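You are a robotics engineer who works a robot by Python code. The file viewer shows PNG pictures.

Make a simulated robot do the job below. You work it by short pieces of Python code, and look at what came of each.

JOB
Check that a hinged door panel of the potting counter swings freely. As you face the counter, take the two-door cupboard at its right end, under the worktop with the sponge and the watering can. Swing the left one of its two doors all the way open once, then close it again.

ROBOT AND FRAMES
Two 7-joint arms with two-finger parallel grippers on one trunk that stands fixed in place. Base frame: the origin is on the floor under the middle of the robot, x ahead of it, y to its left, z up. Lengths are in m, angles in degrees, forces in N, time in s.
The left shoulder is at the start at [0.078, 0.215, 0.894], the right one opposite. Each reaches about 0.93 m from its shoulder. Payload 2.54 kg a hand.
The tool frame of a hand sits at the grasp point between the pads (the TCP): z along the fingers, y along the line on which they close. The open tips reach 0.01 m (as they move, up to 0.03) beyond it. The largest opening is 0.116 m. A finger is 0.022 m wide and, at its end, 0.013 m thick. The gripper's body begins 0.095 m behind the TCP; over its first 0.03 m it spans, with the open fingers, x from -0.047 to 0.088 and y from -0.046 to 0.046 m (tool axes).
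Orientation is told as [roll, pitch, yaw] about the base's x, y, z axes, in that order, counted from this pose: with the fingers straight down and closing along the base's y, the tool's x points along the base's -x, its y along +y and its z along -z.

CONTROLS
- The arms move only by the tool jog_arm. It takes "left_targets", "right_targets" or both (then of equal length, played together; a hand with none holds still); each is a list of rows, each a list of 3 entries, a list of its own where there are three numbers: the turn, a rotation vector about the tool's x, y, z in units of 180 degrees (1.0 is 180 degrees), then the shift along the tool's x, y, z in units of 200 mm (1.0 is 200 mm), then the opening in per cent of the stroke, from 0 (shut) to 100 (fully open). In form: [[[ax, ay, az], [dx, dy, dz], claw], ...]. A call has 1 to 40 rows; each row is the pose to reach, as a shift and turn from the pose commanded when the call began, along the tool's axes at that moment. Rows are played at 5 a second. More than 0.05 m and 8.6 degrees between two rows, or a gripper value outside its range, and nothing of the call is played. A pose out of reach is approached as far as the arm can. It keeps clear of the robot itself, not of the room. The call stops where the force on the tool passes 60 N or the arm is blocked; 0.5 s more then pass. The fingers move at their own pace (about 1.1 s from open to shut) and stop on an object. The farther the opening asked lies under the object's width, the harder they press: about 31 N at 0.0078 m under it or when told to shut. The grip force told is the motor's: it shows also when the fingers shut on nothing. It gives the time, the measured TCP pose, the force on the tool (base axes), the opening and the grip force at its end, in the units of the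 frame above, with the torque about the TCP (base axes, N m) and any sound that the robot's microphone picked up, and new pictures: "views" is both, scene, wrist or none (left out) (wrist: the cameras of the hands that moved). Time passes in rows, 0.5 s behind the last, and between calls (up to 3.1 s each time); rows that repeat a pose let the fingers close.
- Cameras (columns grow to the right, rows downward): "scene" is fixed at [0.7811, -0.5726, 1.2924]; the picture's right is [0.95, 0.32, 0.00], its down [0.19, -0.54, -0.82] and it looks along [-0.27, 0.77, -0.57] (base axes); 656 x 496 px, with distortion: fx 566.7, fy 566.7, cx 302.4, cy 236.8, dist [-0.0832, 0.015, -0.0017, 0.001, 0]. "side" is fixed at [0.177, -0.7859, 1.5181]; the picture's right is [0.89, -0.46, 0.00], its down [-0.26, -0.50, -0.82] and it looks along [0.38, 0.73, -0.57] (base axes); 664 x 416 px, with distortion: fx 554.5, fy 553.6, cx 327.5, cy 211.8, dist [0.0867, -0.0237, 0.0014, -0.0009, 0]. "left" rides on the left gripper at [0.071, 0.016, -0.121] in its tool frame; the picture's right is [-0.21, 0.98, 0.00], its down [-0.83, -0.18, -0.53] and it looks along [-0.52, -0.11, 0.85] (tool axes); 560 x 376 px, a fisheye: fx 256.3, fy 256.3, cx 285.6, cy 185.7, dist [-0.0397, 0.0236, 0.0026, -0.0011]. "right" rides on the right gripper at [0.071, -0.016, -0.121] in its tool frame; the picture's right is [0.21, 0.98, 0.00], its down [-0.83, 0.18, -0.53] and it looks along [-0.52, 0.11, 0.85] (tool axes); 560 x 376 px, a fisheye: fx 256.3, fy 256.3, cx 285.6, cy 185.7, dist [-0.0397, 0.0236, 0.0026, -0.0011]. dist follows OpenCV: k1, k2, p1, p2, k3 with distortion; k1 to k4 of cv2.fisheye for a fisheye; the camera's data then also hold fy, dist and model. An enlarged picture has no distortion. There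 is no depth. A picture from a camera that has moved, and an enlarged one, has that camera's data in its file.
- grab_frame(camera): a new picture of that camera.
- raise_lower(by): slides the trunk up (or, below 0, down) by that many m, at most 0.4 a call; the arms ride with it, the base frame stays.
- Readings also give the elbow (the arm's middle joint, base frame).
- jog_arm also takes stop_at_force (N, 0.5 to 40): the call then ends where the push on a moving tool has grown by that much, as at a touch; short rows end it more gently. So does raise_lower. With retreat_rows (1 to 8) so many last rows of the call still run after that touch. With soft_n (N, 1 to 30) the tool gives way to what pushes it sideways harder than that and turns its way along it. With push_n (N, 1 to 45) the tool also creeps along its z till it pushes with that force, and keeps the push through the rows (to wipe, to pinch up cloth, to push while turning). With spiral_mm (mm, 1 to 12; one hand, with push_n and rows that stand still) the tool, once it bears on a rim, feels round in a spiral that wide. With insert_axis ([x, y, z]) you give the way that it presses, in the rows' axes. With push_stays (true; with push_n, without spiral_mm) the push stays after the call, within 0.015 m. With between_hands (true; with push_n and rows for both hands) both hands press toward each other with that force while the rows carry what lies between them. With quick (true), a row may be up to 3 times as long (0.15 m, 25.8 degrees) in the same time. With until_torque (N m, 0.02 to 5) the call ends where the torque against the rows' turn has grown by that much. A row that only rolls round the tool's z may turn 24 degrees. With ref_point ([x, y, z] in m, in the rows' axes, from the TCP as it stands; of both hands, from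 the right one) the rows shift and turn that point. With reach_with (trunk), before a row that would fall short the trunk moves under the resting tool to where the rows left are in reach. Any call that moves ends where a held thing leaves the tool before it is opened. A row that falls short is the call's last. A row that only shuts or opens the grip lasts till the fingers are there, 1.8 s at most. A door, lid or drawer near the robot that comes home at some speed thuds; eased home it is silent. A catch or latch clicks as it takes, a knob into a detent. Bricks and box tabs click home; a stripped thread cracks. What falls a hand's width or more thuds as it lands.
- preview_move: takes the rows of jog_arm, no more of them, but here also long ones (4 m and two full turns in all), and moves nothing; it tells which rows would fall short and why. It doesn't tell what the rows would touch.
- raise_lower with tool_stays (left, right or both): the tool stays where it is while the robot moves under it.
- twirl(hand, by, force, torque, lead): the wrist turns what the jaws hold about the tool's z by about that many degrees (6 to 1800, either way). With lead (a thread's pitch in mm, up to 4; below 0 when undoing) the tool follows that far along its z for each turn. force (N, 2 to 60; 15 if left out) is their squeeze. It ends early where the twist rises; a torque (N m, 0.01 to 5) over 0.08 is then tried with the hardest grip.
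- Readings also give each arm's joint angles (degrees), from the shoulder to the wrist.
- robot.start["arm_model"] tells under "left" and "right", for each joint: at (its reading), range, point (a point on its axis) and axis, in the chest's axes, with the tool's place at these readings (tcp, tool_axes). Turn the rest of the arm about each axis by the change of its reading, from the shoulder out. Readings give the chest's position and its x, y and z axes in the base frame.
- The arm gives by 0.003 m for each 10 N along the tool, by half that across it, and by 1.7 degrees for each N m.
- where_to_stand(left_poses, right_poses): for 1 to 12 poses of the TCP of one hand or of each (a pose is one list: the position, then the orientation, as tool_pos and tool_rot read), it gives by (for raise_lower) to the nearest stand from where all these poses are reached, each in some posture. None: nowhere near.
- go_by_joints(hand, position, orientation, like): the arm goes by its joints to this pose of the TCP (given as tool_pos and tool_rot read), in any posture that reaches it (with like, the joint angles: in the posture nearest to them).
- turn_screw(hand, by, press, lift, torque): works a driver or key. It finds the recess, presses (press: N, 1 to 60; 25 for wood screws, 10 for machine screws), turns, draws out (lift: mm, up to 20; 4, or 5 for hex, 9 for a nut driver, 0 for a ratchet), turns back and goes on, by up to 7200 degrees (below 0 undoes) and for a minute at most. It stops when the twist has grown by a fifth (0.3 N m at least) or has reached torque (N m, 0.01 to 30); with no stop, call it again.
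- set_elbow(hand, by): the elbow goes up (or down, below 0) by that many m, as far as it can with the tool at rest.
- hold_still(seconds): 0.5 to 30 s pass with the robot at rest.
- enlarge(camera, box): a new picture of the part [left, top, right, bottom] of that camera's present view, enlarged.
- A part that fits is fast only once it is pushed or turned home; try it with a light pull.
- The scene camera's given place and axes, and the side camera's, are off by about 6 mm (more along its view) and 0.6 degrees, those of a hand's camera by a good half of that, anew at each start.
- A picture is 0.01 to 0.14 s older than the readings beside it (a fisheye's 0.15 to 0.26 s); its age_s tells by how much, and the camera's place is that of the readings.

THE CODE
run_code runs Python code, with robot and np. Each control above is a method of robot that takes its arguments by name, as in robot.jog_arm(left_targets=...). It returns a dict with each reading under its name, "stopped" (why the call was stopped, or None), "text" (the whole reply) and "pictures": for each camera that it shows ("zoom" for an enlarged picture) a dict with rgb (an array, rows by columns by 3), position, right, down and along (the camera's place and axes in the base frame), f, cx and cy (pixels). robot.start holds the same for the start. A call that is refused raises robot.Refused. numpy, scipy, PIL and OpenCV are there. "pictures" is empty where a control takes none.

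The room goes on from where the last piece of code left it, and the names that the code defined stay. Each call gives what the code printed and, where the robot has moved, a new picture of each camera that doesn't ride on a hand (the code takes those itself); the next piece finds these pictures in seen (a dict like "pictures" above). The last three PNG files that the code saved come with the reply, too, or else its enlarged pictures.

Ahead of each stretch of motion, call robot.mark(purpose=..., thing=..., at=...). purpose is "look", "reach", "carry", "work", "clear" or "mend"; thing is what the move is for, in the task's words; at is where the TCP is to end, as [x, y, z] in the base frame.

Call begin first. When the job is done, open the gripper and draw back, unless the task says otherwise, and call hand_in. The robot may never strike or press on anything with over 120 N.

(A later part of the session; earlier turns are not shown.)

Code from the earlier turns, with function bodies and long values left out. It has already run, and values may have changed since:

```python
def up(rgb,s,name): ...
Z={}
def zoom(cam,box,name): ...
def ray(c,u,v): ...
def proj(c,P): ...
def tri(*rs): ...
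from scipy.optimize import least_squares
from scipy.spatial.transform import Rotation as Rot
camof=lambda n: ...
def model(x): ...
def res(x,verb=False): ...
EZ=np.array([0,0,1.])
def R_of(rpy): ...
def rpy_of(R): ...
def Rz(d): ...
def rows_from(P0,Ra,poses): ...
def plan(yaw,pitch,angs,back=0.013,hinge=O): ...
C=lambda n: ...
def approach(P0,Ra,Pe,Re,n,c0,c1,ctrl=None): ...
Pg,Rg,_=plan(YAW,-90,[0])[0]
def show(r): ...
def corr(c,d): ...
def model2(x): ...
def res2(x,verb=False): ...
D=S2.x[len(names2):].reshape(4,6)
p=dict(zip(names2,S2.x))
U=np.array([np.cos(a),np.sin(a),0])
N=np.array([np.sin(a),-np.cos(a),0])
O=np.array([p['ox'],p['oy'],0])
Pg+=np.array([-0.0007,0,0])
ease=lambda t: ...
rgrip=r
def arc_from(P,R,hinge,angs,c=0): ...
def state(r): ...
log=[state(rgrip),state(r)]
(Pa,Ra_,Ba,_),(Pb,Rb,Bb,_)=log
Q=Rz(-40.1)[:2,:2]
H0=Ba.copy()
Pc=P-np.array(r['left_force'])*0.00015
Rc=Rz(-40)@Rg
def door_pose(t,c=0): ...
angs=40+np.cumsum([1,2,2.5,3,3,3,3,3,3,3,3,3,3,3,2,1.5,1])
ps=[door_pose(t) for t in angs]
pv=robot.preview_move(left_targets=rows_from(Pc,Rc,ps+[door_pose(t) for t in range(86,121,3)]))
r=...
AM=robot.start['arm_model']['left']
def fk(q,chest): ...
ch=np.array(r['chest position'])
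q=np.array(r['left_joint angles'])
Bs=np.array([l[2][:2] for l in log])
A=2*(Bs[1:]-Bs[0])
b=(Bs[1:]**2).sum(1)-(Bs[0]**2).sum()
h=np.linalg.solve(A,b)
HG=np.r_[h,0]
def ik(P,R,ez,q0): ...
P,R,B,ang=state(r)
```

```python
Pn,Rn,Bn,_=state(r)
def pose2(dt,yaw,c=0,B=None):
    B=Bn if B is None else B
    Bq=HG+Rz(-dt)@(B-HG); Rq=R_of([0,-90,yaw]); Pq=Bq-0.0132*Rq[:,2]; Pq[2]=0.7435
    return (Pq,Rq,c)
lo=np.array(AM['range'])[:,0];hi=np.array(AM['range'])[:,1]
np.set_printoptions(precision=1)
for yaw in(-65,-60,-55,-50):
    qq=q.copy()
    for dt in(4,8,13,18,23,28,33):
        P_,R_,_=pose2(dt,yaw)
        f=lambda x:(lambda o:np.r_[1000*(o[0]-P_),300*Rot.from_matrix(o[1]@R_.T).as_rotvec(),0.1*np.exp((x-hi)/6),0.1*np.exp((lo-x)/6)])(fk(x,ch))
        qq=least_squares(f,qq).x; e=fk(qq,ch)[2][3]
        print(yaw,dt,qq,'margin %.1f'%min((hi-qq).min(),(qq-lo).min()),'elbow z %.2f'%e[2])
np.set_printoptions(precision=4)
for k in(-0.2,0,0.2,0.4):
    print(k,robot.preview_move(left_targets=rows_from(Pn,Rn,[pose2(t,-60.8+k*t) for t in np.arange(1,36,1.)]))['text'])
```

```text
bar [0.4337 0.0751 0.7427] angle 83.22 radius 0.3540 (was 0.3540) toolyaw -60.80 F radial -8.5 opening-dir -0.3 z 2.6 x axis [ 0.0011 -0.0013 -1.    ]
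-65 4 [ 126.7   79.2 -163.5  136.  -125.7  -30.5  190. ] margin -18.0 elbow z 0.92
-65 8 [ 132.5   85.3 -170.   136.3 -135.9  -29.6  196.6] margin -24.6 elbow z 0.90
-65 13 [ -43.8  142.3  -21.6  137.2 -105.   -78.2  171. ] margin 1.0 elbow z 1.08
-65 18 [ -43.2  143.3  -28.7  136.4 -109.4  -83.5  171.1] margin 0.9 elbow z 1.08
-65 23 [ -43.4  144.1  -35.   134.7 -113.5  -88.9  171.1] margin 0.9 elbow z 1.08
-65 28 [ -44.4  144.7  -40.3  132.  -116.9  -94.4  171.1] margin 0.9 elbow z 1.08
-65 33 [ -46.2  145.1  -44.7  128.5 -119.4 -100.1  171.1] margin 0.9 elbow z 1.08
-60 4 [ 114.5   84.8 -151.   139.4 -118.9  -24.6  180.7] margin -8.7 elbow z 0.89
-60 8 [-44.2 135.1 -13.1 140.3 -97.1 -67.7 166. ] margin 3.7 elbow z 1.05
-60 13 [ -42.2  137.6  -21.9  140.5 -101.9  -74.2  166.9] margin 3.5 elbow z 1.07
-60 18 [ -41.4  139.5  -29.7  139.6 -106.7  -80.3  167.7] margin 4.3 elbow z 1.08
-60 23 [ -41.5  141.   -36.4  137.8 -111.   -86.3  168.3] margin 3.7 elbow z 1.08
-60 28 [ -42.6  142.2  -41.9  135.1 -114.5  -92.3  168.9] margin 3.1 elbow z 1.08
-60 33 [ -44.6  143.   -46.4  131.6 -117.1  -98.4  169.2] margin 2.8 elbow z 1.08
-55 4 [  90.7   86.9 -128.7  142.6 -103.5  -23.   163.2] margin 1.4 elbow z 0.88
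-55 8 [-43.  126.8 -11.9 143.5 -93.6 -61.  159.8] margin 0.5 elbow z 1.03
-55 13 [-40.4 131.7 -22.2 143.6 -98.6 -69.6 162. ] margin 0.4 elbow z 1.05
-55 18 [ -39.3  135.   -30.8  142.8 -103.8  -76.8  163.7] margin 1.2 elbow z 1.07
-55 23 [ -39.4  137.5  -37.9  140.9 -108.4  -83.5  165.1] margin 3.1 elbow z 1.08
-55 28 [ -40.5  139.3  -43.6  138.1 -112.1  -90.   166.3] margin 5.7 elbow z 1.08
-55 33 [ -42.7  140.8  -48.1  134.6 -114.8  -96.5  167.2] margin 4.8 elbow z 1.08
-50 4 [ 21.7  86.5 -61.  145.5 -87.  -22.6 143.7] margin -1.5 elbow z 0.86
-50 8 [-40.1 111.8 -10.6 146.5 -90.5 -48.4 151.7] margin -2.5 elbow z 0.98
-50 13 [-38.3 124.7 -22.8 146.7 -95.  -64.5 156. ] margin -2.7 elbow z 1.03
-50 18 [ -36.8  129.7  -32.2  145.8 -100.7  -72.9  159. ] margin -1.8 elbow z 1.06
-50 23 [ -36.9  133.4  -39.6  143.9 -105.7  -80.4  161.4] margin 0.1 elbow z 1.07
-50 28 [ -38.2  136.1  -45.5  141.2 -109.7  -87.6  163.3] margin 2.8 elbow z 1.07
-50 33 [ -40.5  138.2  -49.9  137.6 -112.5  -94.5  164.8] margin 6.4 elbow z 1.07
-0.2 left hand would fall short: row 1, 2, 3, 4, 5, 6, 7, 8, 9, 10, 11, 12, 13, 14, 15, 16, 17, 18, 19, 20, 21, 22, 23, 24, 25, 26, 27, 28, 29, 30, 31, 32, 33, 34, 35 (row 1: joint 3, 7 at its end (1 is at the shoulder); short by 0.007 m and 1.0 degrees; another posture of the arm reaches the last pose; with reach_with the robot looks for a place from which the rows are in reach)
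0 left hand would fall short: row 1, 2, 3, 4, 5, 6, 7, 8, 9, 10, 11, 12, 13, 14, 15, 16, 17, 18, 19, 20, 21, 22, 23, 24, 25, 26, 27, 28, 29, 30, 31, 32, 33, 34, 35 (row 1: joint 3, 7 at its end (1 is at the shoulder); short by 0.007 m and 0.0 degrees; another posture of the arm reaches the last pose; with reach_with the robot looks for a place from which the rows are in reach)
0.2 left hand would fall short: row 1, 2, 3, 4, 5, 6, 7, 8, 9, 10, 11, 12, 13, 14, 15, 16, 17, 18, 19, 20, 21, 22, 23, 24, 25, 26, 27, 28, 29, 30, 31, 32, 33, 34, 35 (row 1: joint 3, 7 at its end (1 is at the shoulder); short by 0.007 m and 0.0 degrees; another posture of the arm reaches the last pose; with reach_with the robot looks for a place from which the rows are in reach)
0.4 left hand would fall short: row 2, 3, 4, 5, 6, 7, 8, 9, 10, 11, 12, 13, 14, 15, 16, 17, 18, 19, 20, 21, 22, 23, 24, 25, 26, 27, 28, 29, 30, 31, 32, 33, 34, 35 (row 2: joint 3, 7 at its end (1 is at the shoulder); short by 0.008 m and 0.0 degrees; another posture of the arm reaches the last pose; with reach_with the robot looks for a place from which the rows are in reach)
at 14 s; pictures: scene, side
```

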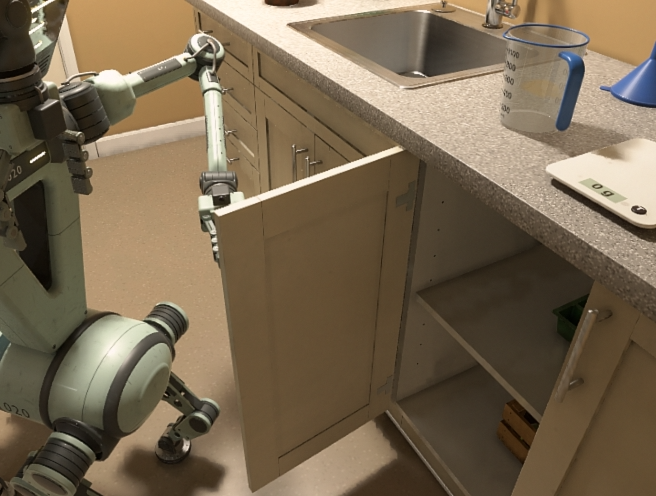

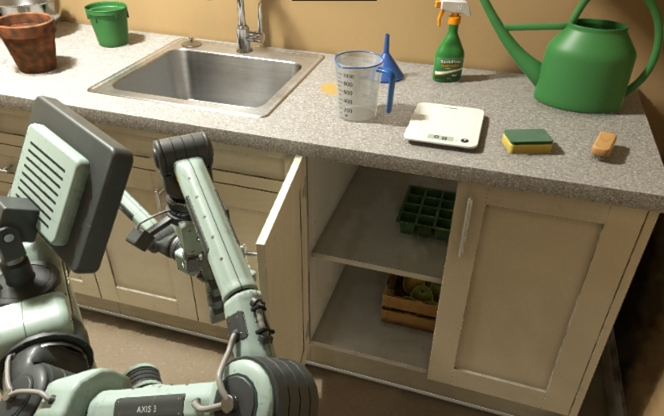

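```python
def best(P_,R_,chh,q0):
    hi2=hi.copy();hi2[1]=88
    f=lambda x:(lambda o:np.r_[1000*(o[0]-P_),300*Rot.from_matrix(o[1]@R_.T).as_rotvec(),0.1*np.exp((x-hi2)/8),0.1*np.exp((lo-x)/8),0.0002*(x-q0)])(fk(x,chh))
    return least_squares(f,q0,max_nfev=60).x
np.set_printoptions(precision=0)
for dh in(0.08,0.15):
    chh=ch+[0,0,dh]; q1=q.copy()
    for s in np.linspace(0.2,1,5): q1=best(*pose2(0,-60.8)[:2],ch+[0,0,dh*s],q1)
    print('dh',dh,q1)
    for yaw in(-60,-52,-45,-38):
        qq=q1.copy()
        for dt in(0,4,8,14,21,28):
            P_,R_,_=pose2(dt,yaw); qq=best(P_,R_,chh,qq); o=fk(qq,chh)
            print('  ',yaw,dt,qq,'margin %.1f'%min((hi-qq).min(),(qq-lo).min()),'elbow',o[2][3]*100,'err %.1f'%(1000*np.linalg.norm(o[0]-P_)))
np.set_printoptions(precision=4)
```

```text
dh 0.08 [  87.   71. -137.  128. -110.  -37.  167.]
   -60 0 [  85.   71. -135.  129. -109.  -36.  165.] margin 6.6 elbow [20. 54. 95.] err 0.0
   -60 4 [  88.   76. -139.  130. -116.  -37.  169.] margin 2.8 elbow [18. 55. 95.] err 0.0
   -60 8 [  91.   80. -144.  131. -123.  -37.  174.] margin -2.4 elbow [15. 56. 96.] err 0.0
   -60 14 [ -53.   96.   -2.  131. -131.  -41.  180.] margin -8.0 elbow [12. 56. 98.] err 0.0
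   -60 21 [ -18.  100.  -42.  129. -135.  -50.  183.] margin -10.7 elbow [ 11.  56. 101.] err 0.0
   -60 28 [  -7.  104.  -57.  126. -139.  -58.  186.] margin -13.7 elbow [ 10.  56. 104.] err 0.0
   -52 0 [  74.   72. -125.  133.  -94.  -37.  147.] margin 10.8 elbow [19. 54. 93.] err 0.0
   -52 4 [  75.   77. -129.  134. -100.  -37.  151.] margin 9.5 elbow [17. 55. 94.] err 0.0
   -52 8 [  77.   82. -133.  135. -108.  -38.  156.] margin 8.7 elbow [14. 56. 95.] err 0.0
   -52 14 [  44.   90. -101.  135. -122.  -37.  167.] margin 4.8 elbow [ 9. 56. 96.] err 0.0
   -52 21 [  20.   97.  -81.  134. -129.  -45.  174.] margin -1.6 elbow [ 7. 56. 99.] err 0.0
   -52 28 [  17.  102.  -82.  131. -134.  -54.  179.] margin -6.8 elbow [  7.  56. 103.] err 0.0
   -45 0 [  69.   70. -124.  136.  -81.  -44.  132.] margin 7.6 elbow [20. 54. 92.] err 0.0
   -45 4 [  70.   75. -127.  138.  -87.  -44.  136.] margin 6.3 elbow [17. 55. 92.] err 0.0
   -45 8 [  72.   80. -131.  139.  -94.  -43.  140.] margin 5.4 elbow [15. 56. 94.] err 0.0
   -45 14 [  71.   89. -132.  139. -107.  -42.  150.] margin 5.3 elbow [10. 56. 95.] err 0.0
   -45 21 [  24.   96.  -90.  137. -118.  -47.  160.] margin 6.7 elbow [ 7. 56. 99.] err 0.0
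   -45 28 [  21.  102.  -89.  134. -125.  -54.  168.] margin 3.9 elbow [  6.  56. 102.] err 0.0
   -38 0 [  65.   67. -123.  139.  -72.  -53.  121.] margin 5.1 elbow [21. 53. 90.] err 0.0
   -38 4 [  64.   72. -124.  140.  -78.  -52.  124.] margin 3.6 elbow [18. 54. 91.] err 0.0
   -38 8 [  65.   77. -129.  141.  -84.  -52.  128.] margin 2.7 elbow [16. 55. 92.] err 0.0
   -38 14 [  67.   85. -134.  142.  -95.  -49.  136.] margin 2.4 elbow [11. 56. 94.] err 0.0
   -38 21 [  21.   94.  -90.  140. -107.  -51.  147.] margin 3.6 elbow [ 8. 57. 98.] err 0.0
   -38 28 [  17.  100.  -90.  138. -115.  -56.  156.] margin 6.4 elbow [  7.  56. 101.] err 0.0
dh 0.15 [  75.   63. -134.  118. -112.  -45.  164.]
   -60 0 [  74.   64. -133.  119. -111.  -45.  163.] margin 8.7 elbow [24. 52. 98.] err 0.0
   -60 4 [  74.   67. -135.  120. -115.  -46.  165.] margin 6.9 elbow [22. 53. 99.] err 0.0
   -60 8 [  75.   71. -138.  121. -120.  -47.  168.] margin 4.5 elbow [ 20.  54. 100.] err 0.0
   -60 14 [  78.   77. -142.  121. -128.  -49.  172.] margin -0.3 elbow [ 16.  55. 101.] err 0.0
   -60 21 [  83.   84. -148.  119. -137.  -52.  180.] margin -7.7 elbow [ 12.  56. 102.] err 0.0
   -60 28 [ -61.   97.   -9.  117. -139.  -60.  181.] margin -9.3 elbow [ 12.  56. 104.] err 0.0
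   -52 0 [  62.   66. -122.  123. -100.  -44.  149.] margin 21.2 elbow [21. 53. 96.] err 0.0
   -52 4 [  61.   69. -123.  124. -105.  -45.  152.] margin 20.1 elbow [19. 54. 97.] err 0.0
   -52 8 [  62.   73. -127.  125. -110.  -46.  155.] margin 17.4 elbow [18. 54. 98.] err 0.0
   -52 14 [  65.   78. -132.  125. -117.  -48.  160.] margin 12.0 elbow [15. 55. 99.] err 0.0
   -52 21 [  68.   85. -137.  123. -127.  -51.  168.] margin 4.2 elbow [ 11.  56. 101.] err 0.0
   -52 28 [ -21.   92.  -49.  121. -134.  -56.  175.] margin -2.8 elbow [  9.  56. 103.] err 0.0
   -45 0 [  58.   64. -120.  126.  -90.  -49.  137.] margin 18.4 elbow [21. 52. 94.] err 0.0
   -45 4 [  56.   68. -121.  127.  -95.  -49.  139.] margin 17.2 elbow [19. 53. 95.] err 0.0
   -45 8 [  57.   72. -124.  128.  -99.  -50.  142.] margin 16.5 elbow [18. 54. 96.] err 0.0
   -45 14 [  59.   77. -129.  128. -107.  -52.  148.] margin 16.3 elbow [15. 55. 98.] err 0.0
   -45 21 [  61.   84. -134.  126. -117.  -54.  156.] margin 13.3 elbow [ 12.  56. 101.] err 0.0
   -45 28 [  20.   91.  -94.  124. -125.  -56.  165.] margin 7.2 elbow [  8.  56. 103.] err 0.0
   -38 0 [  54.   61. -120.  128.  -81.  -57.  127.] margin 16.2 elbow [22. 51. 93.] err 0.0
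   -38 4 [  51.   66. -119.  129.  -86.  -56.  129.] margin 14.9 elbow [20. 53. 93.] err 0.0
   -38 8 [  51.   69. -122.  130.  -91.  -57.  132.] margin 14.1 elbow [18. 54. 95.] err 0.0
   -38 14 [  53.   75. -127.  130.  -98.  -58.  137.] margin 13.8 elbow [16. 55. 97.] err 0.0
   -38 21 [  56.   82. -132.  129. -107.  -59.  145.] margin 14.7 elbow [ 12.  56. 100.] err 0.0
   -38 28 [  54.   89. -132.  127. -116.  -60.  154.] margin 15.4 elbow [  9.  56. 102.] err 0.0
at 14 s; pictures: none, as the robot has not moved
```

```python
zoom('scene',[190,125,430,245],'zs_82');
zoom('side',[230,140,330,280],'zd_82');
zoom('scene',[160,370,410,496],'zs_82b');
```

```text
zs_82 {'position': array([ 0.7811, -0.5726,  1.2924]), 'right': array([0.9458, 0.3249, 0.    ]), 'down': array([ 0.1865, -0.5431, -0.8187]), 'along': array([-0.266 ,  0.7743, -0.5742]), 'f': 1539.0, 'cx': 307.2, 'cy': 392.2, 'age_s': 0.041, 'rgb': (502, 656, 3)}
zd_82 {'position': array([ 0.177 , -0.7859,  1.5181]), 'right': array([ 0.8893, -0.4574,  0.    ]), 'down': array([-0.2594, -0.5044, -0.8236]), 'along': array([ 0.3767,  0.7324, -0.5672]), 'f': 1642.9, 'cx': 472.2, 'cy': 212.7, 'age_s': 0.037, 'rgb': (415, 664, 3)}
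zs_82b {'position': array([ 0.7811, -0.5726,  1.2924]), 'right': array([0.9458, 0.3249, 0.    ]), 'down': array([ 0.1865, -0.5431, -0.8187]), 'along': array([-0.266 ,  0.7743, -0.5742]), 'f': 1452.5, 'cx': 374.5, 'cy': -231.2, 'age_s': 0.041, 'rgb': (502, 656, 3)}
at 14 s; pictures: zs_82.png, zd_82.png, zs_82b.png
```

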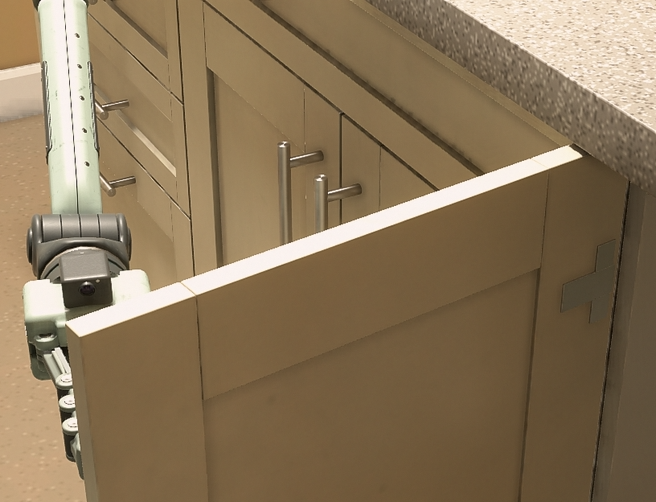

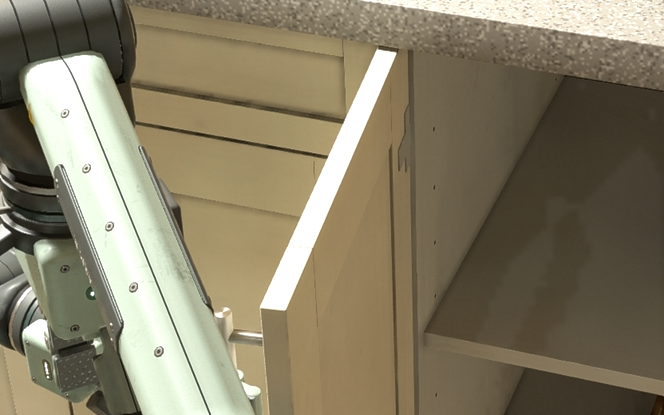

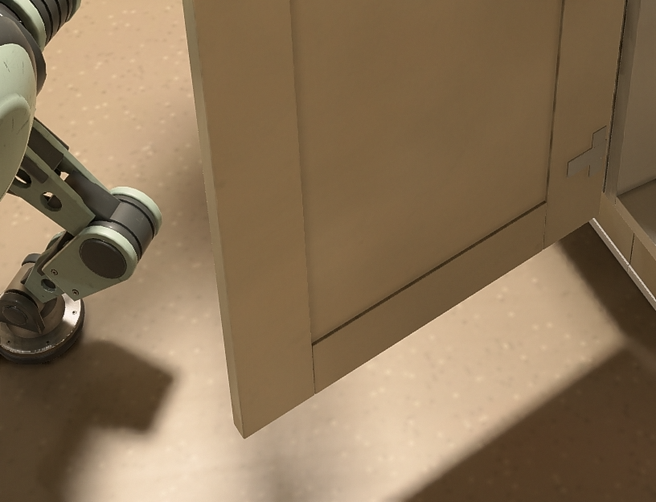

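```python
C=lambda n:corr(Z[n],D[camof(n)])
cf,e=tri(ray(C('zs_82'),65,322),ray(C('zd_82'),260,308));print(cf,e)
cb,e=tri(ray(C('zs_82'),77,335),ray(C('zd_82'),286,310));print(cb,e)
zt=(cf[2]+cb[2])/2
def onz(n,u,v,z):
    o,d=ray(C(n),u,v);return o+d*(z-o[2])/d[2]
for n,a_,b_ in[('zs_82',(65,322),(570,145)),('zs_82',(77,335),(582,155)),('zd_82',(260,308),(377,49)),('zd_82',(286,310),(396,52))]:
    d=onz(n,*a_,zt)-onz(n,*b_,zt);th=np.degrees(np.arctan2(d@N,d@U));print(n,th)
for th in(82,82.5,83):
    Q=Rz(-th)[:2,:2]
    for A_,B_ in[(O+p['W']*U,cf),(Ba,Bn)]:
        h=np.linalg.solve(np.eye(2)-Q,B_[:2]-Q@A_[:2]); print(th,'hinge',h,(np.r_[h,0]-O)@U,(np.r_[h,0]-O)@N)
```

```text
[0.4439 0.0247 0.8653] [0.00034711614538095284, 0.00034711614538077845]
[0.4571 0.0121 0.8677] [0.00028781171183680555, 0.00028781171183672364]
zs_82 82.10994051875899
zs_82 82.08872743767697
zd_82 81.90477078088402
zd_82 81.79181320802671
82 hinge [0.6799 0.3363] 0.0018453794168120034 -0.0004604755436278297
82 hinge [0.6787 0.3366] 0.0007932408344361426 0.00021056682930023471
82.5 hinge [0.6801 0.3338] 0.003795701857778602 0.0012389515460279133
82.5 hinge [0.6786 0.3342] 0.0024088013067671554 0.001946429071496245
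83 hinge [0.6803 0.3312] 0.005726712925560754 0.002921551535692933
83 hinge [0.6785 0.3319] 0.004008365095407515 0.0036651034462649294
at 14 s; pictures: none, as the robot has not moved
```

```python
HG=np.array([0.6790,0.3357,0])
robot.mark(purpose='work',thing='left door of the right-end cupboard: raise the trunk to swing it fully open',at=Pn.tolist())
r=robot.raise_lower(by=0.15,tool_stays='left')
print(r['text']);log.append(state(r))
Pn,Rn,Bn,an=log[-1]
yn=np.degrees(np.arctan2(Rn[1,2],Rn[0,2]))
for k in(-0.3,0,0.3,0.5,0.7,1.0):
    print(k,robot.preview_move(left_targets=rows_from(Pn,Rn,[pose2(t,yn+k*t) for t in np.arange(1,34,1.)]))['text'])
up(robot.grab_frame(camera='left')['pictures']['left']['rgb'],2,'w.png')
```

```text
time: 17.4
left_tool_pos: [0.4281, 0.0882, 0.7442]
left_tool_rot: [-176.8, -89.7, 115.4]
left_force: [3.2, 3.9, -0.1]
left_ft_torque: [-0.26, -0.13, 0.1]
left_opening: 0.0114
left_grip_force: 30.7
left_joint angles: [82.6, 58.5, -144.6, 117.7, -107.4, -51.2, 162.7]
left_elbow: [0.2666, 0.5048, 1.0064]
right_tool_pos: [0.3071, -0.1312, 1.0831]
right_tool_rot: [0.0, -0.1, 0.0]
right_force: [0.4, -0.2, 0.2]
right_ft_torque: [0.02, 0.03, 0.04]
right_opening: 0.1158
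right_grip_force: 0.0
right_joint angles: [126.3, 45.5, -74.2, 122.6, -43.9, 107.6, -91.5]
right_elbow: [0.2811, -0.4518, 1.2034]
trunk travel left (down, up): [-0.28, 0.009]
chest position: [0.0482, 0.0006, 1.0437]
chest axes: [[1.0, 0.0, -0.0004], [0.0, 1.0, -0.0004], [0.0004, 0.0004, 1.0]]
bar [0.4344 0.0766 0.7443] angle 82.28 radius 0.3563 (was 0.3574) toolyaw -61.40 F radial -5.0 opening-dir 0.4 z -0.1 x axis [ 0.0022 -0.0047 -1.    ]
-0.3 left hand would fall short: row 11, 12, 13, 14, 15, 16, 17, 18, 19, 20, 21, 22, 23, 24, 25, 26, 27, 28, 29, 30, 31, 32, 33 (row 11: joint 3, 7 at its end (1 is at the shoulder); short by 0.007 m and 1.0 degrees; another posture of the arm reaches the last pose; with reach_with the robot looks for a place from which the rows are in reach)
0 left hand would fall short: row 15, 16, 17, 18, 19, 20, 21, 22, 23, 24, 25, 26, 27, 28, 29, 30, 31, 32, 33 (row 15: joint 3, 7 at its end (1 is at the shoulder); short by 0.007 m and 0.0 degrees; another posture of the arm reaches the last pose; with reach_with the robot looks for a place from which the rows are in reach)
0.3 left hand would fall short: row 23, 24, 25, 26, 27, 28, 29, 30, 31, 32, 33 (row 23: joint 3, 7 at its end (1 is at the shoulder); short by 0.007 m and 0.0 degrees; another posture of the arm reaches the last pose; with reach_with the robot looks for a place from which the rows are in reach)
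0.5 every row is in reach
0.7 every row is in reach
1.0 every row is in reach
at 17 s; pictures: scene, side, w.png
```

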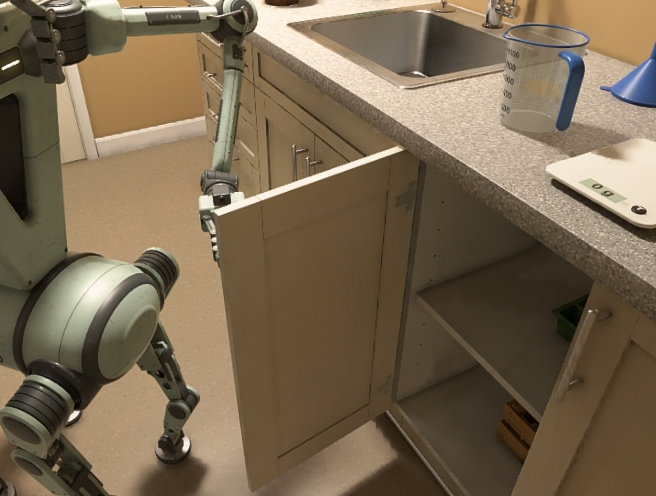

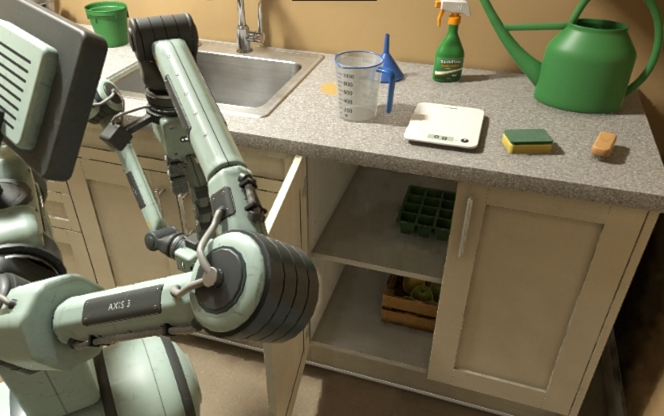

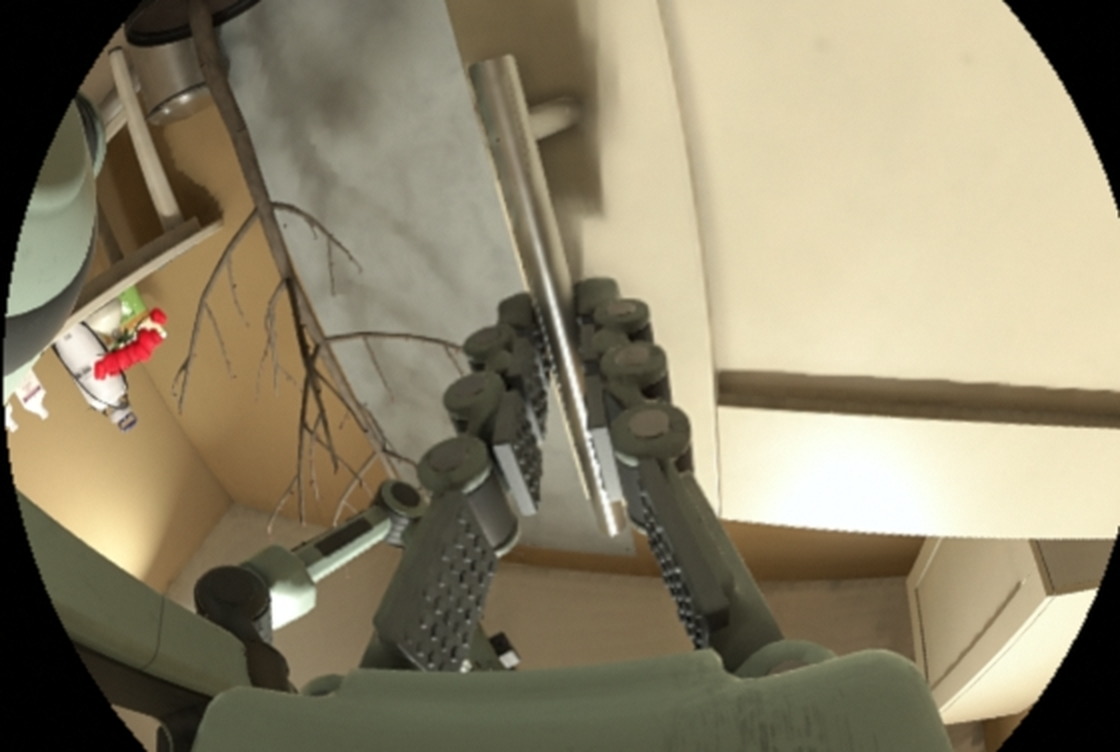

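```python
def pose2(dt,yaw,c=0,B=None,dr=0.):
    B=Bn if B is None else B
    d=B-HG;d[2]=0;d*=1+dr/np.linalg.norm(d)
    Bq=HG+Rz(-dt)@d; Rq=R_of([0,-90,yaw]); Pq=Bq-0.0132*Rq[:,2]; Pq[2]=0.7442
    return (Pq,Rq,c)
Rl=R_of([0,-90,yn])
ps=[pose2(t,yn+0.55*t,dr=-0.0006*min(1,t/3)) for t in np.arange(1,32,1.)]
rows=rows_from(pose2(0,yn)[0],Rl,ps)
pv=robot.preview_move(left_targets=rows);print(pv['text'])
if 'every row is in reach' in pv['text']:
    robot.mark(purpose='work',thing='left door of the right-end cupboard: swing it open to its stop',at=ps[-1][0].tolist())
    r=robot.jog_arm(left_targets=rows,stop_at_force=6,views='wrist')
    print(r['text']);log.append(state(r))
    up(r['pictures']['left']['rgb'],2,'w.png')
```

```text
every row is in reach
time: 21.2
left_tool_pos: [0.3791, 0.141, 0.7444]
left_tool_rot: [8.2, -89.6, -63.1]
left_force: [5.0, 0.3, 0.2]
left_ft_torque: [-0.02, -0.03, 0.02]
left_opening: 0.0114
left_grip_force: 30.7
left_joint angles: [61.5, 77.6, -125.6, 123.9, -120.0, -45.0, 163.5]
left_elbow: [0.1533, 0.5523, 0.9884]
right_tool_pos: [0.3073, -0.1315, 1.0834]
right_tool_rot: [0.0, -0.1, 0.0]
right_force: [0.2, -0.9, -0.2]
right_ft_torque: [0.01, -0.03, 0.02]
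right_opening: 0.1158
right_grip_force: 0.1
right_joint angles: [126.5, 45.4, -74.2, 122.4, -43.7, 107.8, -91.6]
right_elbow: [0.2828, -0.4487, 1.201]
left joints allow a turn about the tool's z of: [340.0, -10.0]
trunk travel left (down, up): [-0.28, 0.009]
chest position: [0.0492, -0.0007, 1.0438]
chest axes: [[1.0, 0.0, -0.0007], [0.0, 1.0, 0.0001], [0.0007, -0.0001, 1.0]]
stopped in row 14 (left hand): the force on the tool changed by as much as was asked; the commanded pose now lies on the row's line, as far along as the tool got
bar [0.3867 0.1302 0.7443] angle 93.82 radius 0.3573 (was 0.3574) toolyaw -54.90 F radial -4.3 opening-dir -2.6 z 0.2 x axis [-0.0032  0.0062 -1.    ]
at 21 s; pictures: scene, side, w.png
```

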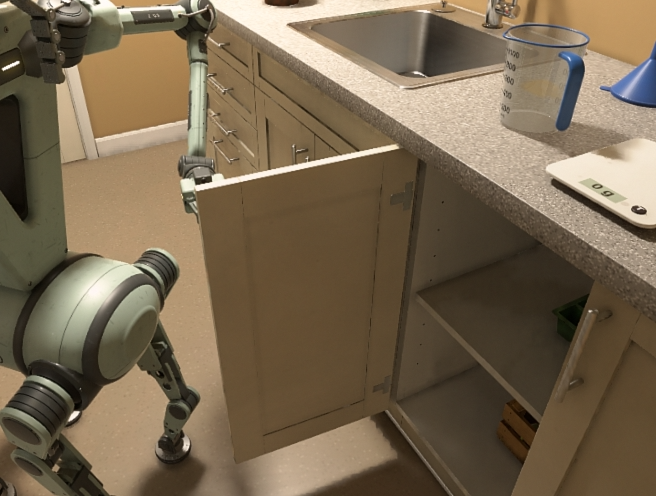

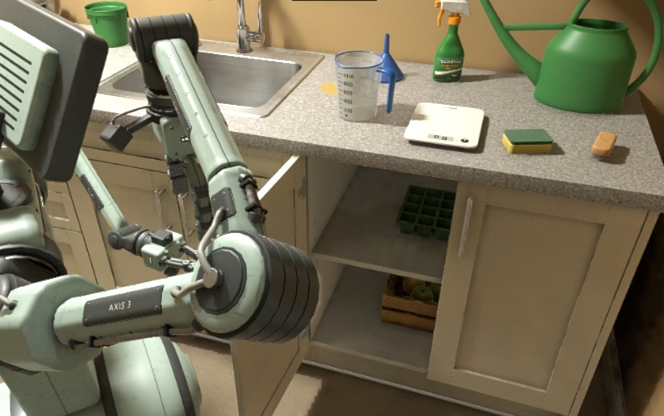

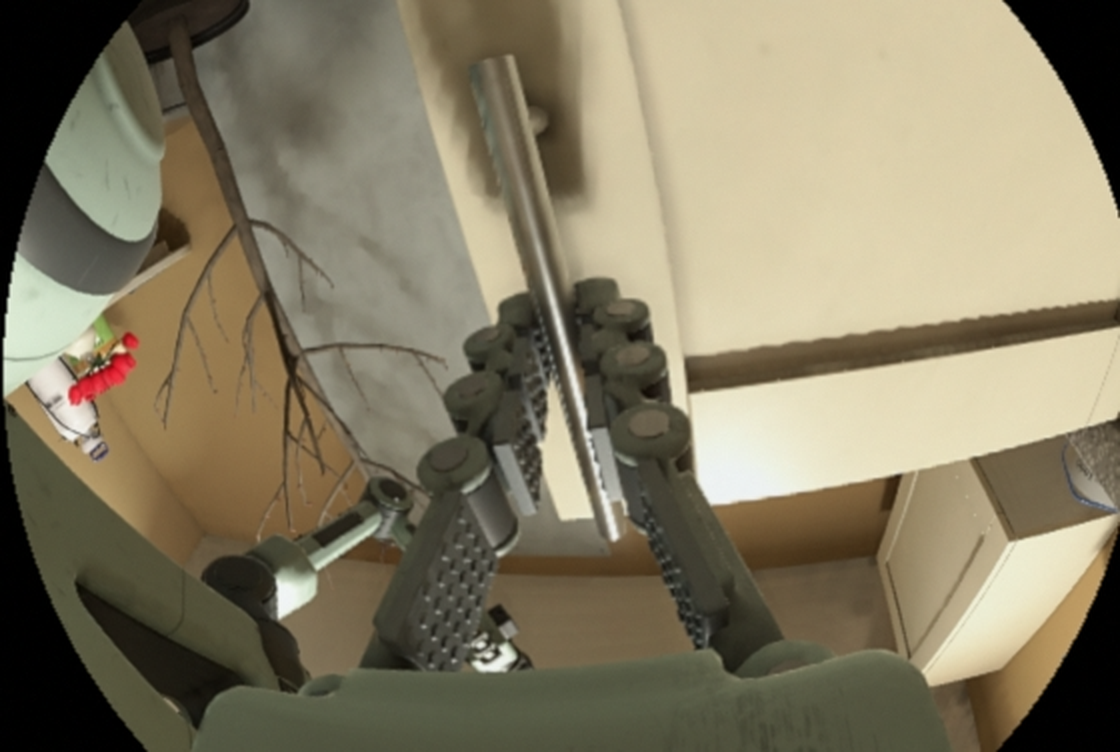

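```python
Pn,Rn,Bn,an=log[-1]
yn=np.degrees(np.arctan2(Rn[1,2],Rn[0,2]))
ts=np.r_[np.arange(0.2,1.7,0.2),2,2.5,np.arange(3,20,1.)]
ps=[pose2(t,yn+0.6*max(0,t-1),dr=-0.0004*min(1,t/0.4)) for t in ts]
rows=rows_from(*pose2(0,yn)[:2],ps)
pv=robot.preview_move(left_targets=rows);print(pv['text'])
if 'every row is in reach' in pv['text']:
    robot.mark(purpose='work',thing='left door of the right-end cupboard: light pull to check it is at its stop',at=ps[1][0].tolist())
    r=robot.jog_arm(left_targets=rows,stop_at_force=9,views='wrist')
    print(r['text']);log.append(state(r))
    up(r['pictures']['left']['rgb'],2,'w.png')
    zoom('scene',[170,125,430,245],'zs_94');zoom('side',[130,140,320,300],'zd_94');
```

```text
every row is in reach
time: 22.6
left_tool_pos: [0.3791, 0.141, 0.7444]
left_tool_rot: [6.4, -89.6, -61.0]
left_force: [6.2, -0.3, -0.2]
left_ft_torque: [0.0, 0.01, 0.06]
left_opening: 0.0114
left_grip_force: 30.7
left_joint angles: [61.4, 77.6, -125.5, 123.9, -120.0, -44.9, 163.5]
left_elbow: [0.1488, 0.5541, 0.9876]
right_tool_pos: [0.3072, -0.1314, 1.0833]
right_tool_rot: [0.0, -0.1, 0.0]
right_force: [0.0, 1.0, -0.8]
right_ft_torque: [-0.03, 0.01, 0.01]
right_opening: 0.1158
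right_grip_force: 0.1
right_joint angles: [126.5, 45.4, -74.2, 122.4, -43.7, 107.8, -91.6]
right_elbow: [0.2828, -0.4487, 1.201]
left joints allow a turn about the tool's z of: [340.0, -10.0]
trunk travel left (down, up): [-0.279, 0.01]
chest position: [0.0491, -0.0006, 1.0438]
chest axes: [[1.0, 0.0, -0.0005], [0.0, 1.0, 0.0], [0.0005, 0.0, 1.0]]
stopped in row 4 (left hand): the force on the tool changed by as much as was asked; the commanded pose now lies on the row's line, as far along as the tool got
bar [0.3867 0.1302 0.7443] angle 93.82 radius 0.3572 (was 0.3574) toolyaw -54.60 F radial -4.9 opening-dir -3.8 z -0.2 x axis [-0.0034  0.0061 -1.    ]
zs_94 {'position': array([ 0.7811, -0.5726,  1.2924]), 'right': array([0.9458, 0.3249, 0.    ]), 'down': array([ 0.1865, -0.5431, -0.8187]), 'along': array([-0.266 ,  0.7743, -0.5742]), 'f': 1420.0, 'cx': 334.3, 'cy': 381.3, 'age_s': 0.046, 'rgb': (502, 656, 3)}
zd_94 {'position': array([ 0.177 , -0.7859,  1.5181]), 'right': array([ 0.8893, -0.4574,  0.    ]), 'down': array([-0.2594, -0.5044, -0.8236]), 'along': array([ 0.3767,  0.7324, -0.5672]), 'f': 1438.9, 'cx': 595.0, 'cy': 186.3, 'age_s': 0.043, 'rgb': (415, 664, 3)}
at 23 s; pictures: scene, side, w.png, zs_94.png, zd_94.png
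```

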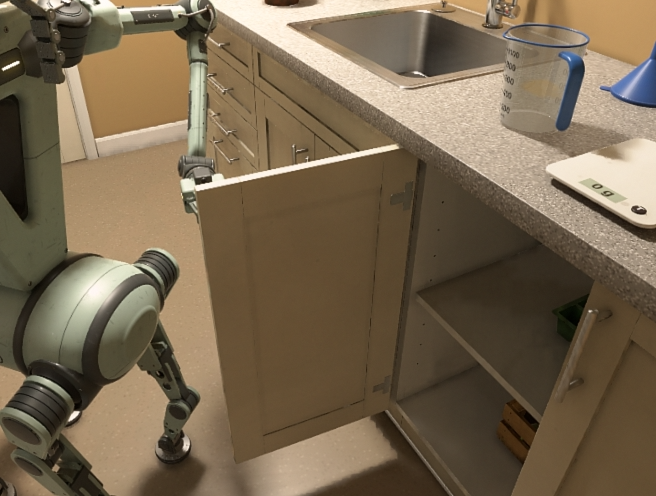

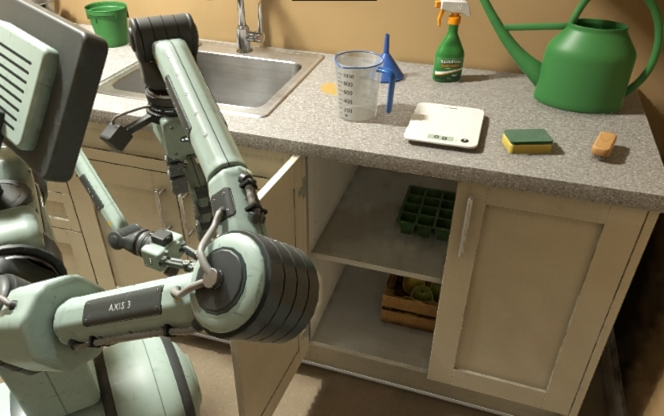

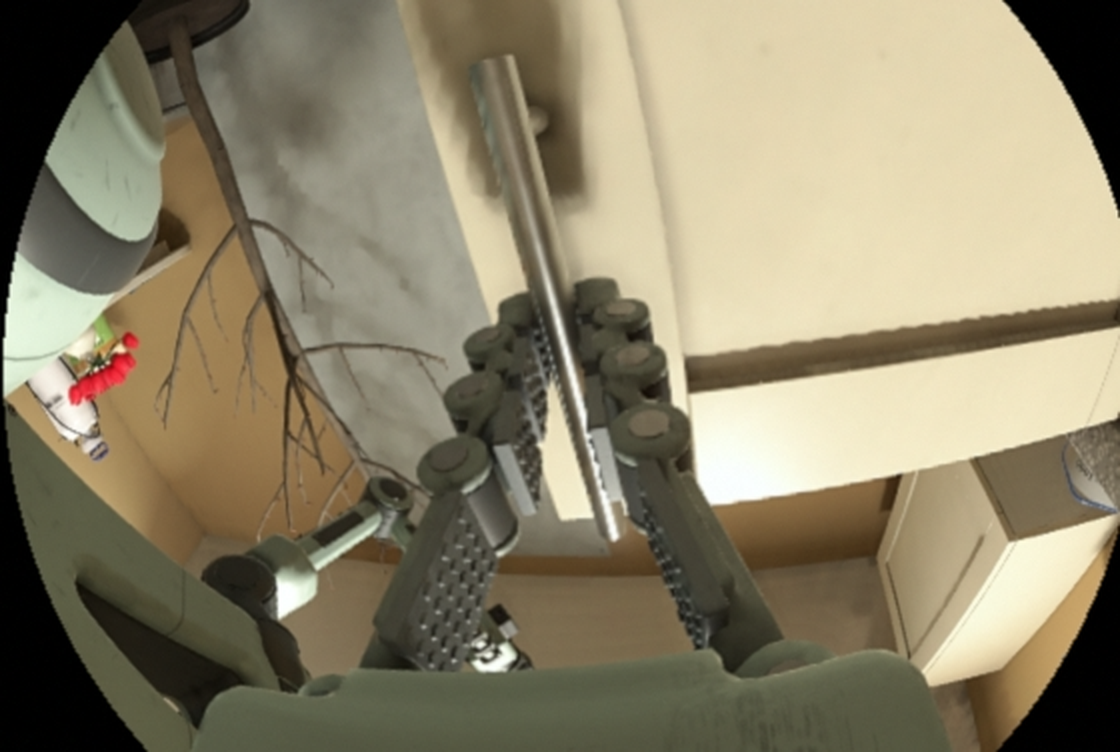

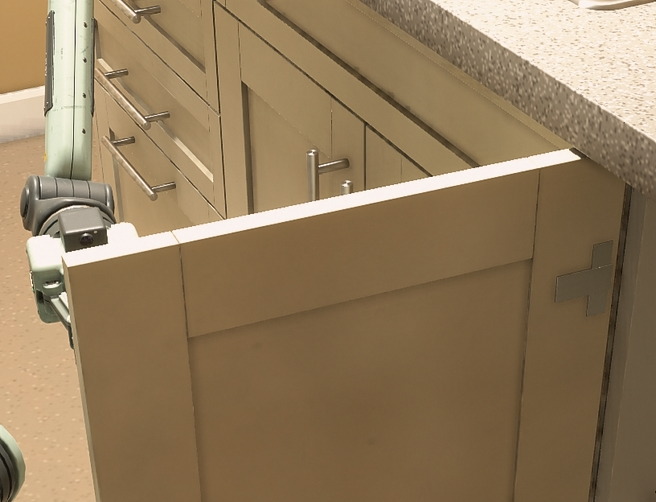

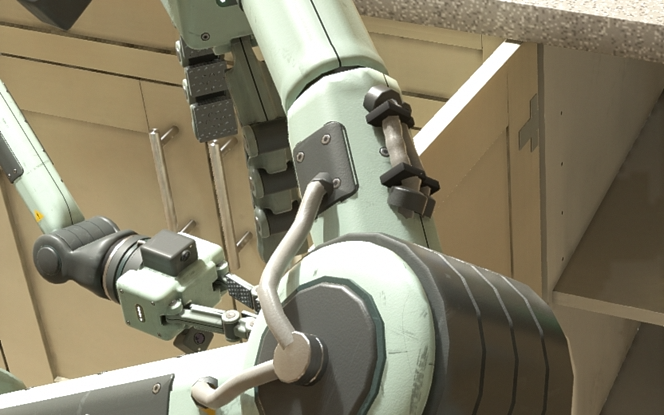

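```python
Pn,Rn,Bn,an=log[-1]
yn=np.degrees(np.arctan2(Rn[1,2],Rn[0,2]));ch=np.array(r['chest position']);q=np.array(r['left_joint angles'])
for l in log: print(np.linalg.norm((l[2]-HG)[:2]),end=' ')
print()
def close_path(yend,aend=1.5,n=34):
    v=np.minimum(np.minimum(np.arange(1,n+1)/5,1),np.arange(n,0,-1)/9+0.03);s=np.cumsum(v)/v.sum()
    return [pose2(-(an-aend)*x,yn+(yend-yn)*(an-aend)*x/an,dr=-0.0006*min(1,x*20)) for x in s]
np.set_printoptions(precision=0)
for yend in(8,11,14,17,20):
    ps=close_path(yend,0.)
    qq=q.copy()
    for P_,R_,_ in ps[1::2]: qq=best(P_,R_,ch,qq)
    o=fk(qq,ch)
    print(yend,qq,'err %.1f'%(1000*np.linalg.norm(o[0]-P_)),robot.preview_move(left_targets=rows_from(*pose2(0,yn)[:2],ps))['text'])
np.set_printoptions(precision=4)
```

```text
0.35743918924197204 0.35885954881380167 0.3578780723318634 0.35629658168636386 0.35731658082682327 0.3572474775211938 
8 [ 63.  -2. -90.  29. -39. -47. 123.] err 0.0 every row is in reach
11 [ 63.  -6. -90.  23. -38. -48. 123.] err 0.0 every row is in reach
14 [ 63. -12. -90.  12. -37. -47. 125.] err 0.0 every row is in reach
17 [ 63. -16. -91.   7. -35. -47. 125.] err 4.7 left hand would fall short: row 33, 34 (row 33: the arm is stretched; short by 0.004 m and 0.0 degrees; the last pose is in reach with the trunk moved by -0.05 m; with reach_with the robot looks for a place from which the rows are in reach)
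20 [  64.  -17. -100.    7.  -23.  -50.  123.] err 10.3 left hand would fall short: row 32, 33, 34 (row 32: the arm is stretched; short by 0.008 m and 1.0 degrees; the last pose is in reach with the trunk moved by -0.05 m; with reach_with the robot looks for a place from which the rows are in reach)
at 23 s; pictures: scene, side
```

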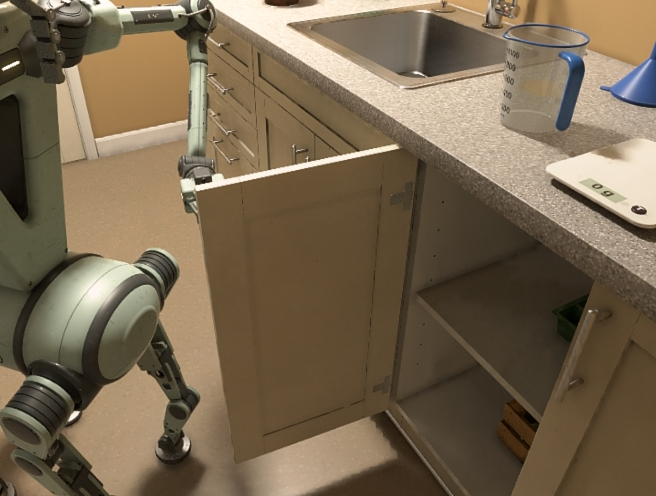

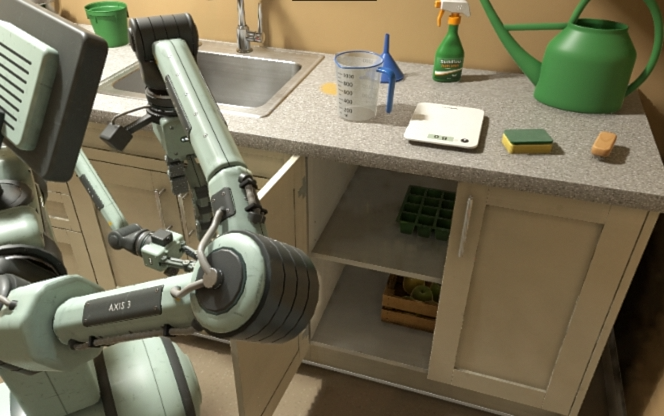

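```python
YE=10.
def cmd_guess(r):
    P=np.array(r['left_tool_pos']);R=R_of(r['left_tool_rot']);F=R.T@np.array(r['left_force'])
    return P-R@(F*np.array([.00015,.00015,.0003]))
def cpose(t,c=0):
    d=Ba-HG;d[2]=0;d*=(0.3574+0.0012*np.sin(np.pi*np.clip(t/85,0,1)))/np.linalg.norm(d)
    Rq=R_of([0,-90,YE+(yn-YE)*max(t,0)/an]);Pq=HG+Rz(-t)@d-0.0132*Rq[:,2];Pq[2]=0.7443
    return(Pq,Rq,c)
n=34;v=np.minimum(np.minimum(np.arange(1,n+1)/5,1),np.arange(n,0,-1)/9);s=np.cumsum(v)/v.sum()
ps=[cpose(an-(an-1.5)*x) for x in s]
rows=rows_from(cmd_guess(r),R_of([0,-90,-54.8]),ps)
pv=robot.preview_move(left_targets=rows);print(pv['text'])
if 'every row is in reach' in pv['text']:
    robot.mark(purpose='work',thing='left door of the right-end cupboard: close it',at=cpose(0)[0].tolist())
    r=robot.jog_arm(left_targets=rows,views='wrist')
    print(r['text']);log.append(state(r));print(ps[-1][0]);Pc,Rc=ps[-1][:2]
    up(r['pictures']['left']['rgb'],2,'w.png')
    zoom('scene',[470,255,610,385],'zs_c');
```

```text
every row is in reach
time: 29.6
left_tool_pos: [0.8853, 0.05, 0.7443]
left_tool_rot: [-15.2, -89.7, 24.2]
left_force: [9.5, -4.5, -1.1]
left_ft_torque: [0.03, -0.05, 0.07]
left_opening: 0.0114
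left_grip_force: 31.3
left_joint angles: [62.5, -3.4, -89.3, 28.4, -37.6, -48.3, 121.2]
left_elbow: [0.387, 0.1733, 0.8849]
right_tool_pos: [0.3076, -0.1317, 1.0832]
right_tool_rot: [0.0, -0.1, 0.0]
right_force: [-0.4, -0.2, 1.2]
right_ft_torque: [0.03, 0.01, -0.01]
right_opening: 0.1158
right_grip_force: 0.1
right_joint angles: [126.4, 45.5, -74.2, 122.5, -43.8, 107.7, -91.5]
right_elbow: [0.285, -0.4504, 1.2028]
left joints allow a turn about the tool's z of: [310.0, -50.0]
trunk travel left (down, up): [-0.279, 0.01]
chest position: [0.0481, -0.0012, 1.0441]
chest axes: [[1.0, 0.0, -0.001], [0.0, 1.0, 0.0004], [0.001, -0.0004, 1.0]]
bar [0.8983 0.0521 0.7442] angle 1.21 radius 0.3585 (was 0.3574) toolyaw 9.00 F radial 9.4 opening-dir -4.8 z -1.1 x axis [-0.0048 -0.0021 -1.    ]
[0.8832 0.0498 0.7443]
zs_c {'position': array([ 0.7811, -0.5726,  1.2924]), 'right': array([0.9458, 0.3249, 0.    ]), 'down': array([ 0.1865, -0.5431, -0.8187]), 'along': array([-0.266 ,  0.7743, -0.5742]), 'f': 2110.5, 'cx': -576.1, 'cy': -68.7, 'age_s': 0.04, 'rgb': (502, 656, 3)}
at 30 s; pictures: scene, side, w.png, zs_c.png
```

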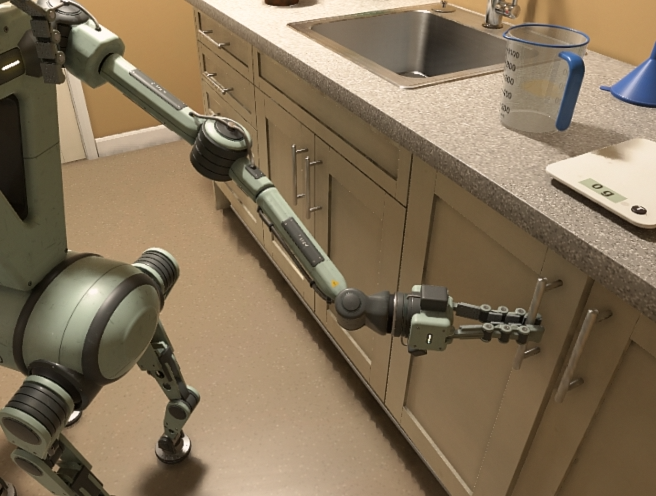

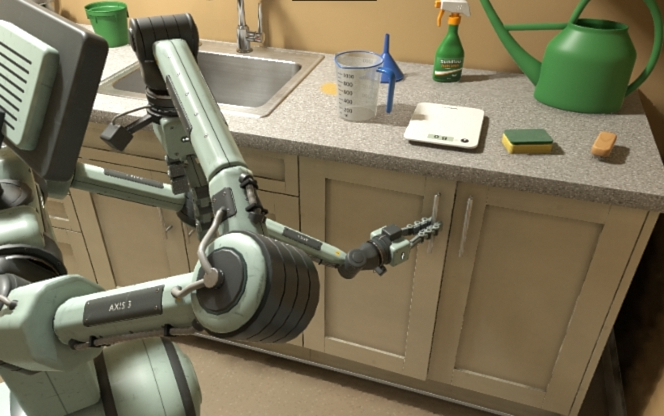

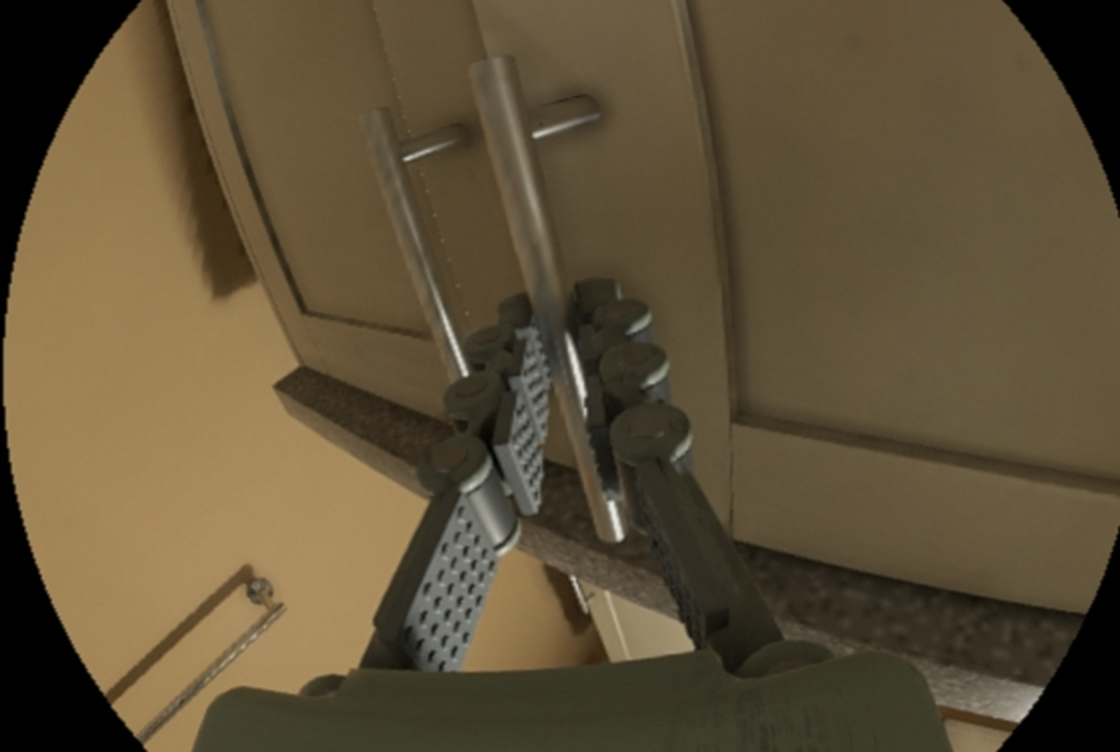

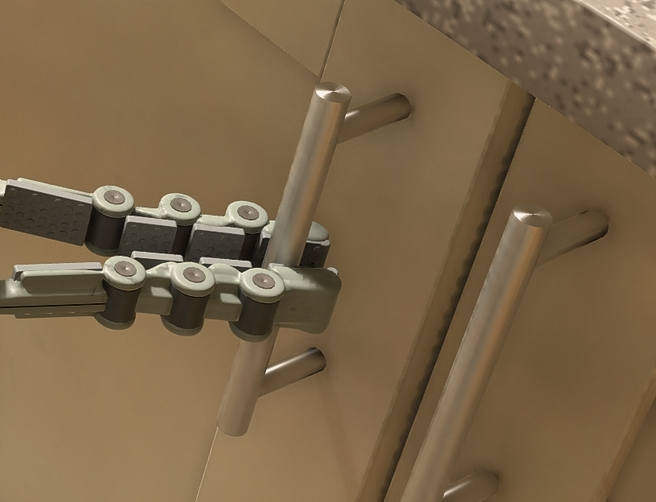

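```python
gap=onz('zs_g',355,85,p['ht'])-onz('zs_c',332,91,p['ht']);print(gap,np.linalg.norm(gap))
F=Rc.T@np.array(r['left_force']); d=gap+Rc@(F*np.array([.00015,.00015,.00022]))-0.0003*N; d[2]=0;print(d)
ps=[(Pc+d*x,Rc,0) for x in(0.2,0.45,0.68,0.85,0.95,1.0)]
robot.mark(purpose='work',thing='left door of the right-end cupboard: ease it home',at=ps[-1][0].tolist())
r=robot.jog_arm(left_targets=rows_from(Pc,Rc,ps),views='none')
print(r['text']);log.append(state(r));Pc=ps[-1][0]
zoom('scene',[470,255,610,385],'zs_c2');
```

```text
[0.0075 0.0058 0.    ] 0.00948771324959332
[0.0098 0.0054 0.    ]
time: 31.1
left_tool_pos: [0.8937, 0.0564, 0.7426]
left_tool_rot: [-14.1, -89.7, 23.4]
left_force: [0.6, -3.6, 0.3]
left_ft_torque: [0.02, 0.25, 0.09]
left_opening: 0.0114
left_grip_force: 30.4
left_joint angles: [62.8, -5.6, -89.6, 22.7, -38.9, -45.6, 123.8]
left_elbow: [0.3854, 0.159, 0.8832]
right_tool_pos: [0.3068, -0.1316, 1.0835]
right_tool_rot: [0.0, -0.1, 0.0]
right_force: [0.2, 0.0, 0.1]
right_ft_torque: [0.01, -0.01, 0.02]
right_opening: 0.1158
right_grip_force: 0.0
right_joint angles: [126.4, 45.5, -74.2, 122.5, -43.8, 107.7, -91.5]
right_elbow: [0.285, -0.4504, 1.2028]
left joints allow a turn about the tool's z of: [310.0, -50.0]
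trunk travel left (down, up): [-0.279, 0.01]
chest position: [0.0471, -0.0011, 1.0432]
chest axes: [[1.0, 0.0, 0.0001], [0.0, 1.0, 0.0002], [-0.0001, -0.0002, 1.0]]
heard: click
bar [0.9067 0.0585 0.7425] angle -0.48 radius 0.3587 (was 0.3574) toolyaw 9.30 F radial 3.2 opening-dir 1.8 z 0.3 x axis [-0.0048 -0.0021 -1.    ]
zs_c2 {'position': array([ 0.7811, -0.5726,  1.2924]), 'right': array([0.9458, 0.3249, 0.    ]), 'down': array([ 0.1865, -0.5431, -0.8187]), 'along': array([-0.266 ,  0.7743, -0.5742]), 'f': 2110.5, 'cx': -576.1, 'cy': -68.7, 'age_s': 0.047, 'rgb': (502, 656, 3)}
at 31 s; pictures: scene, side, zs_c2.png
```

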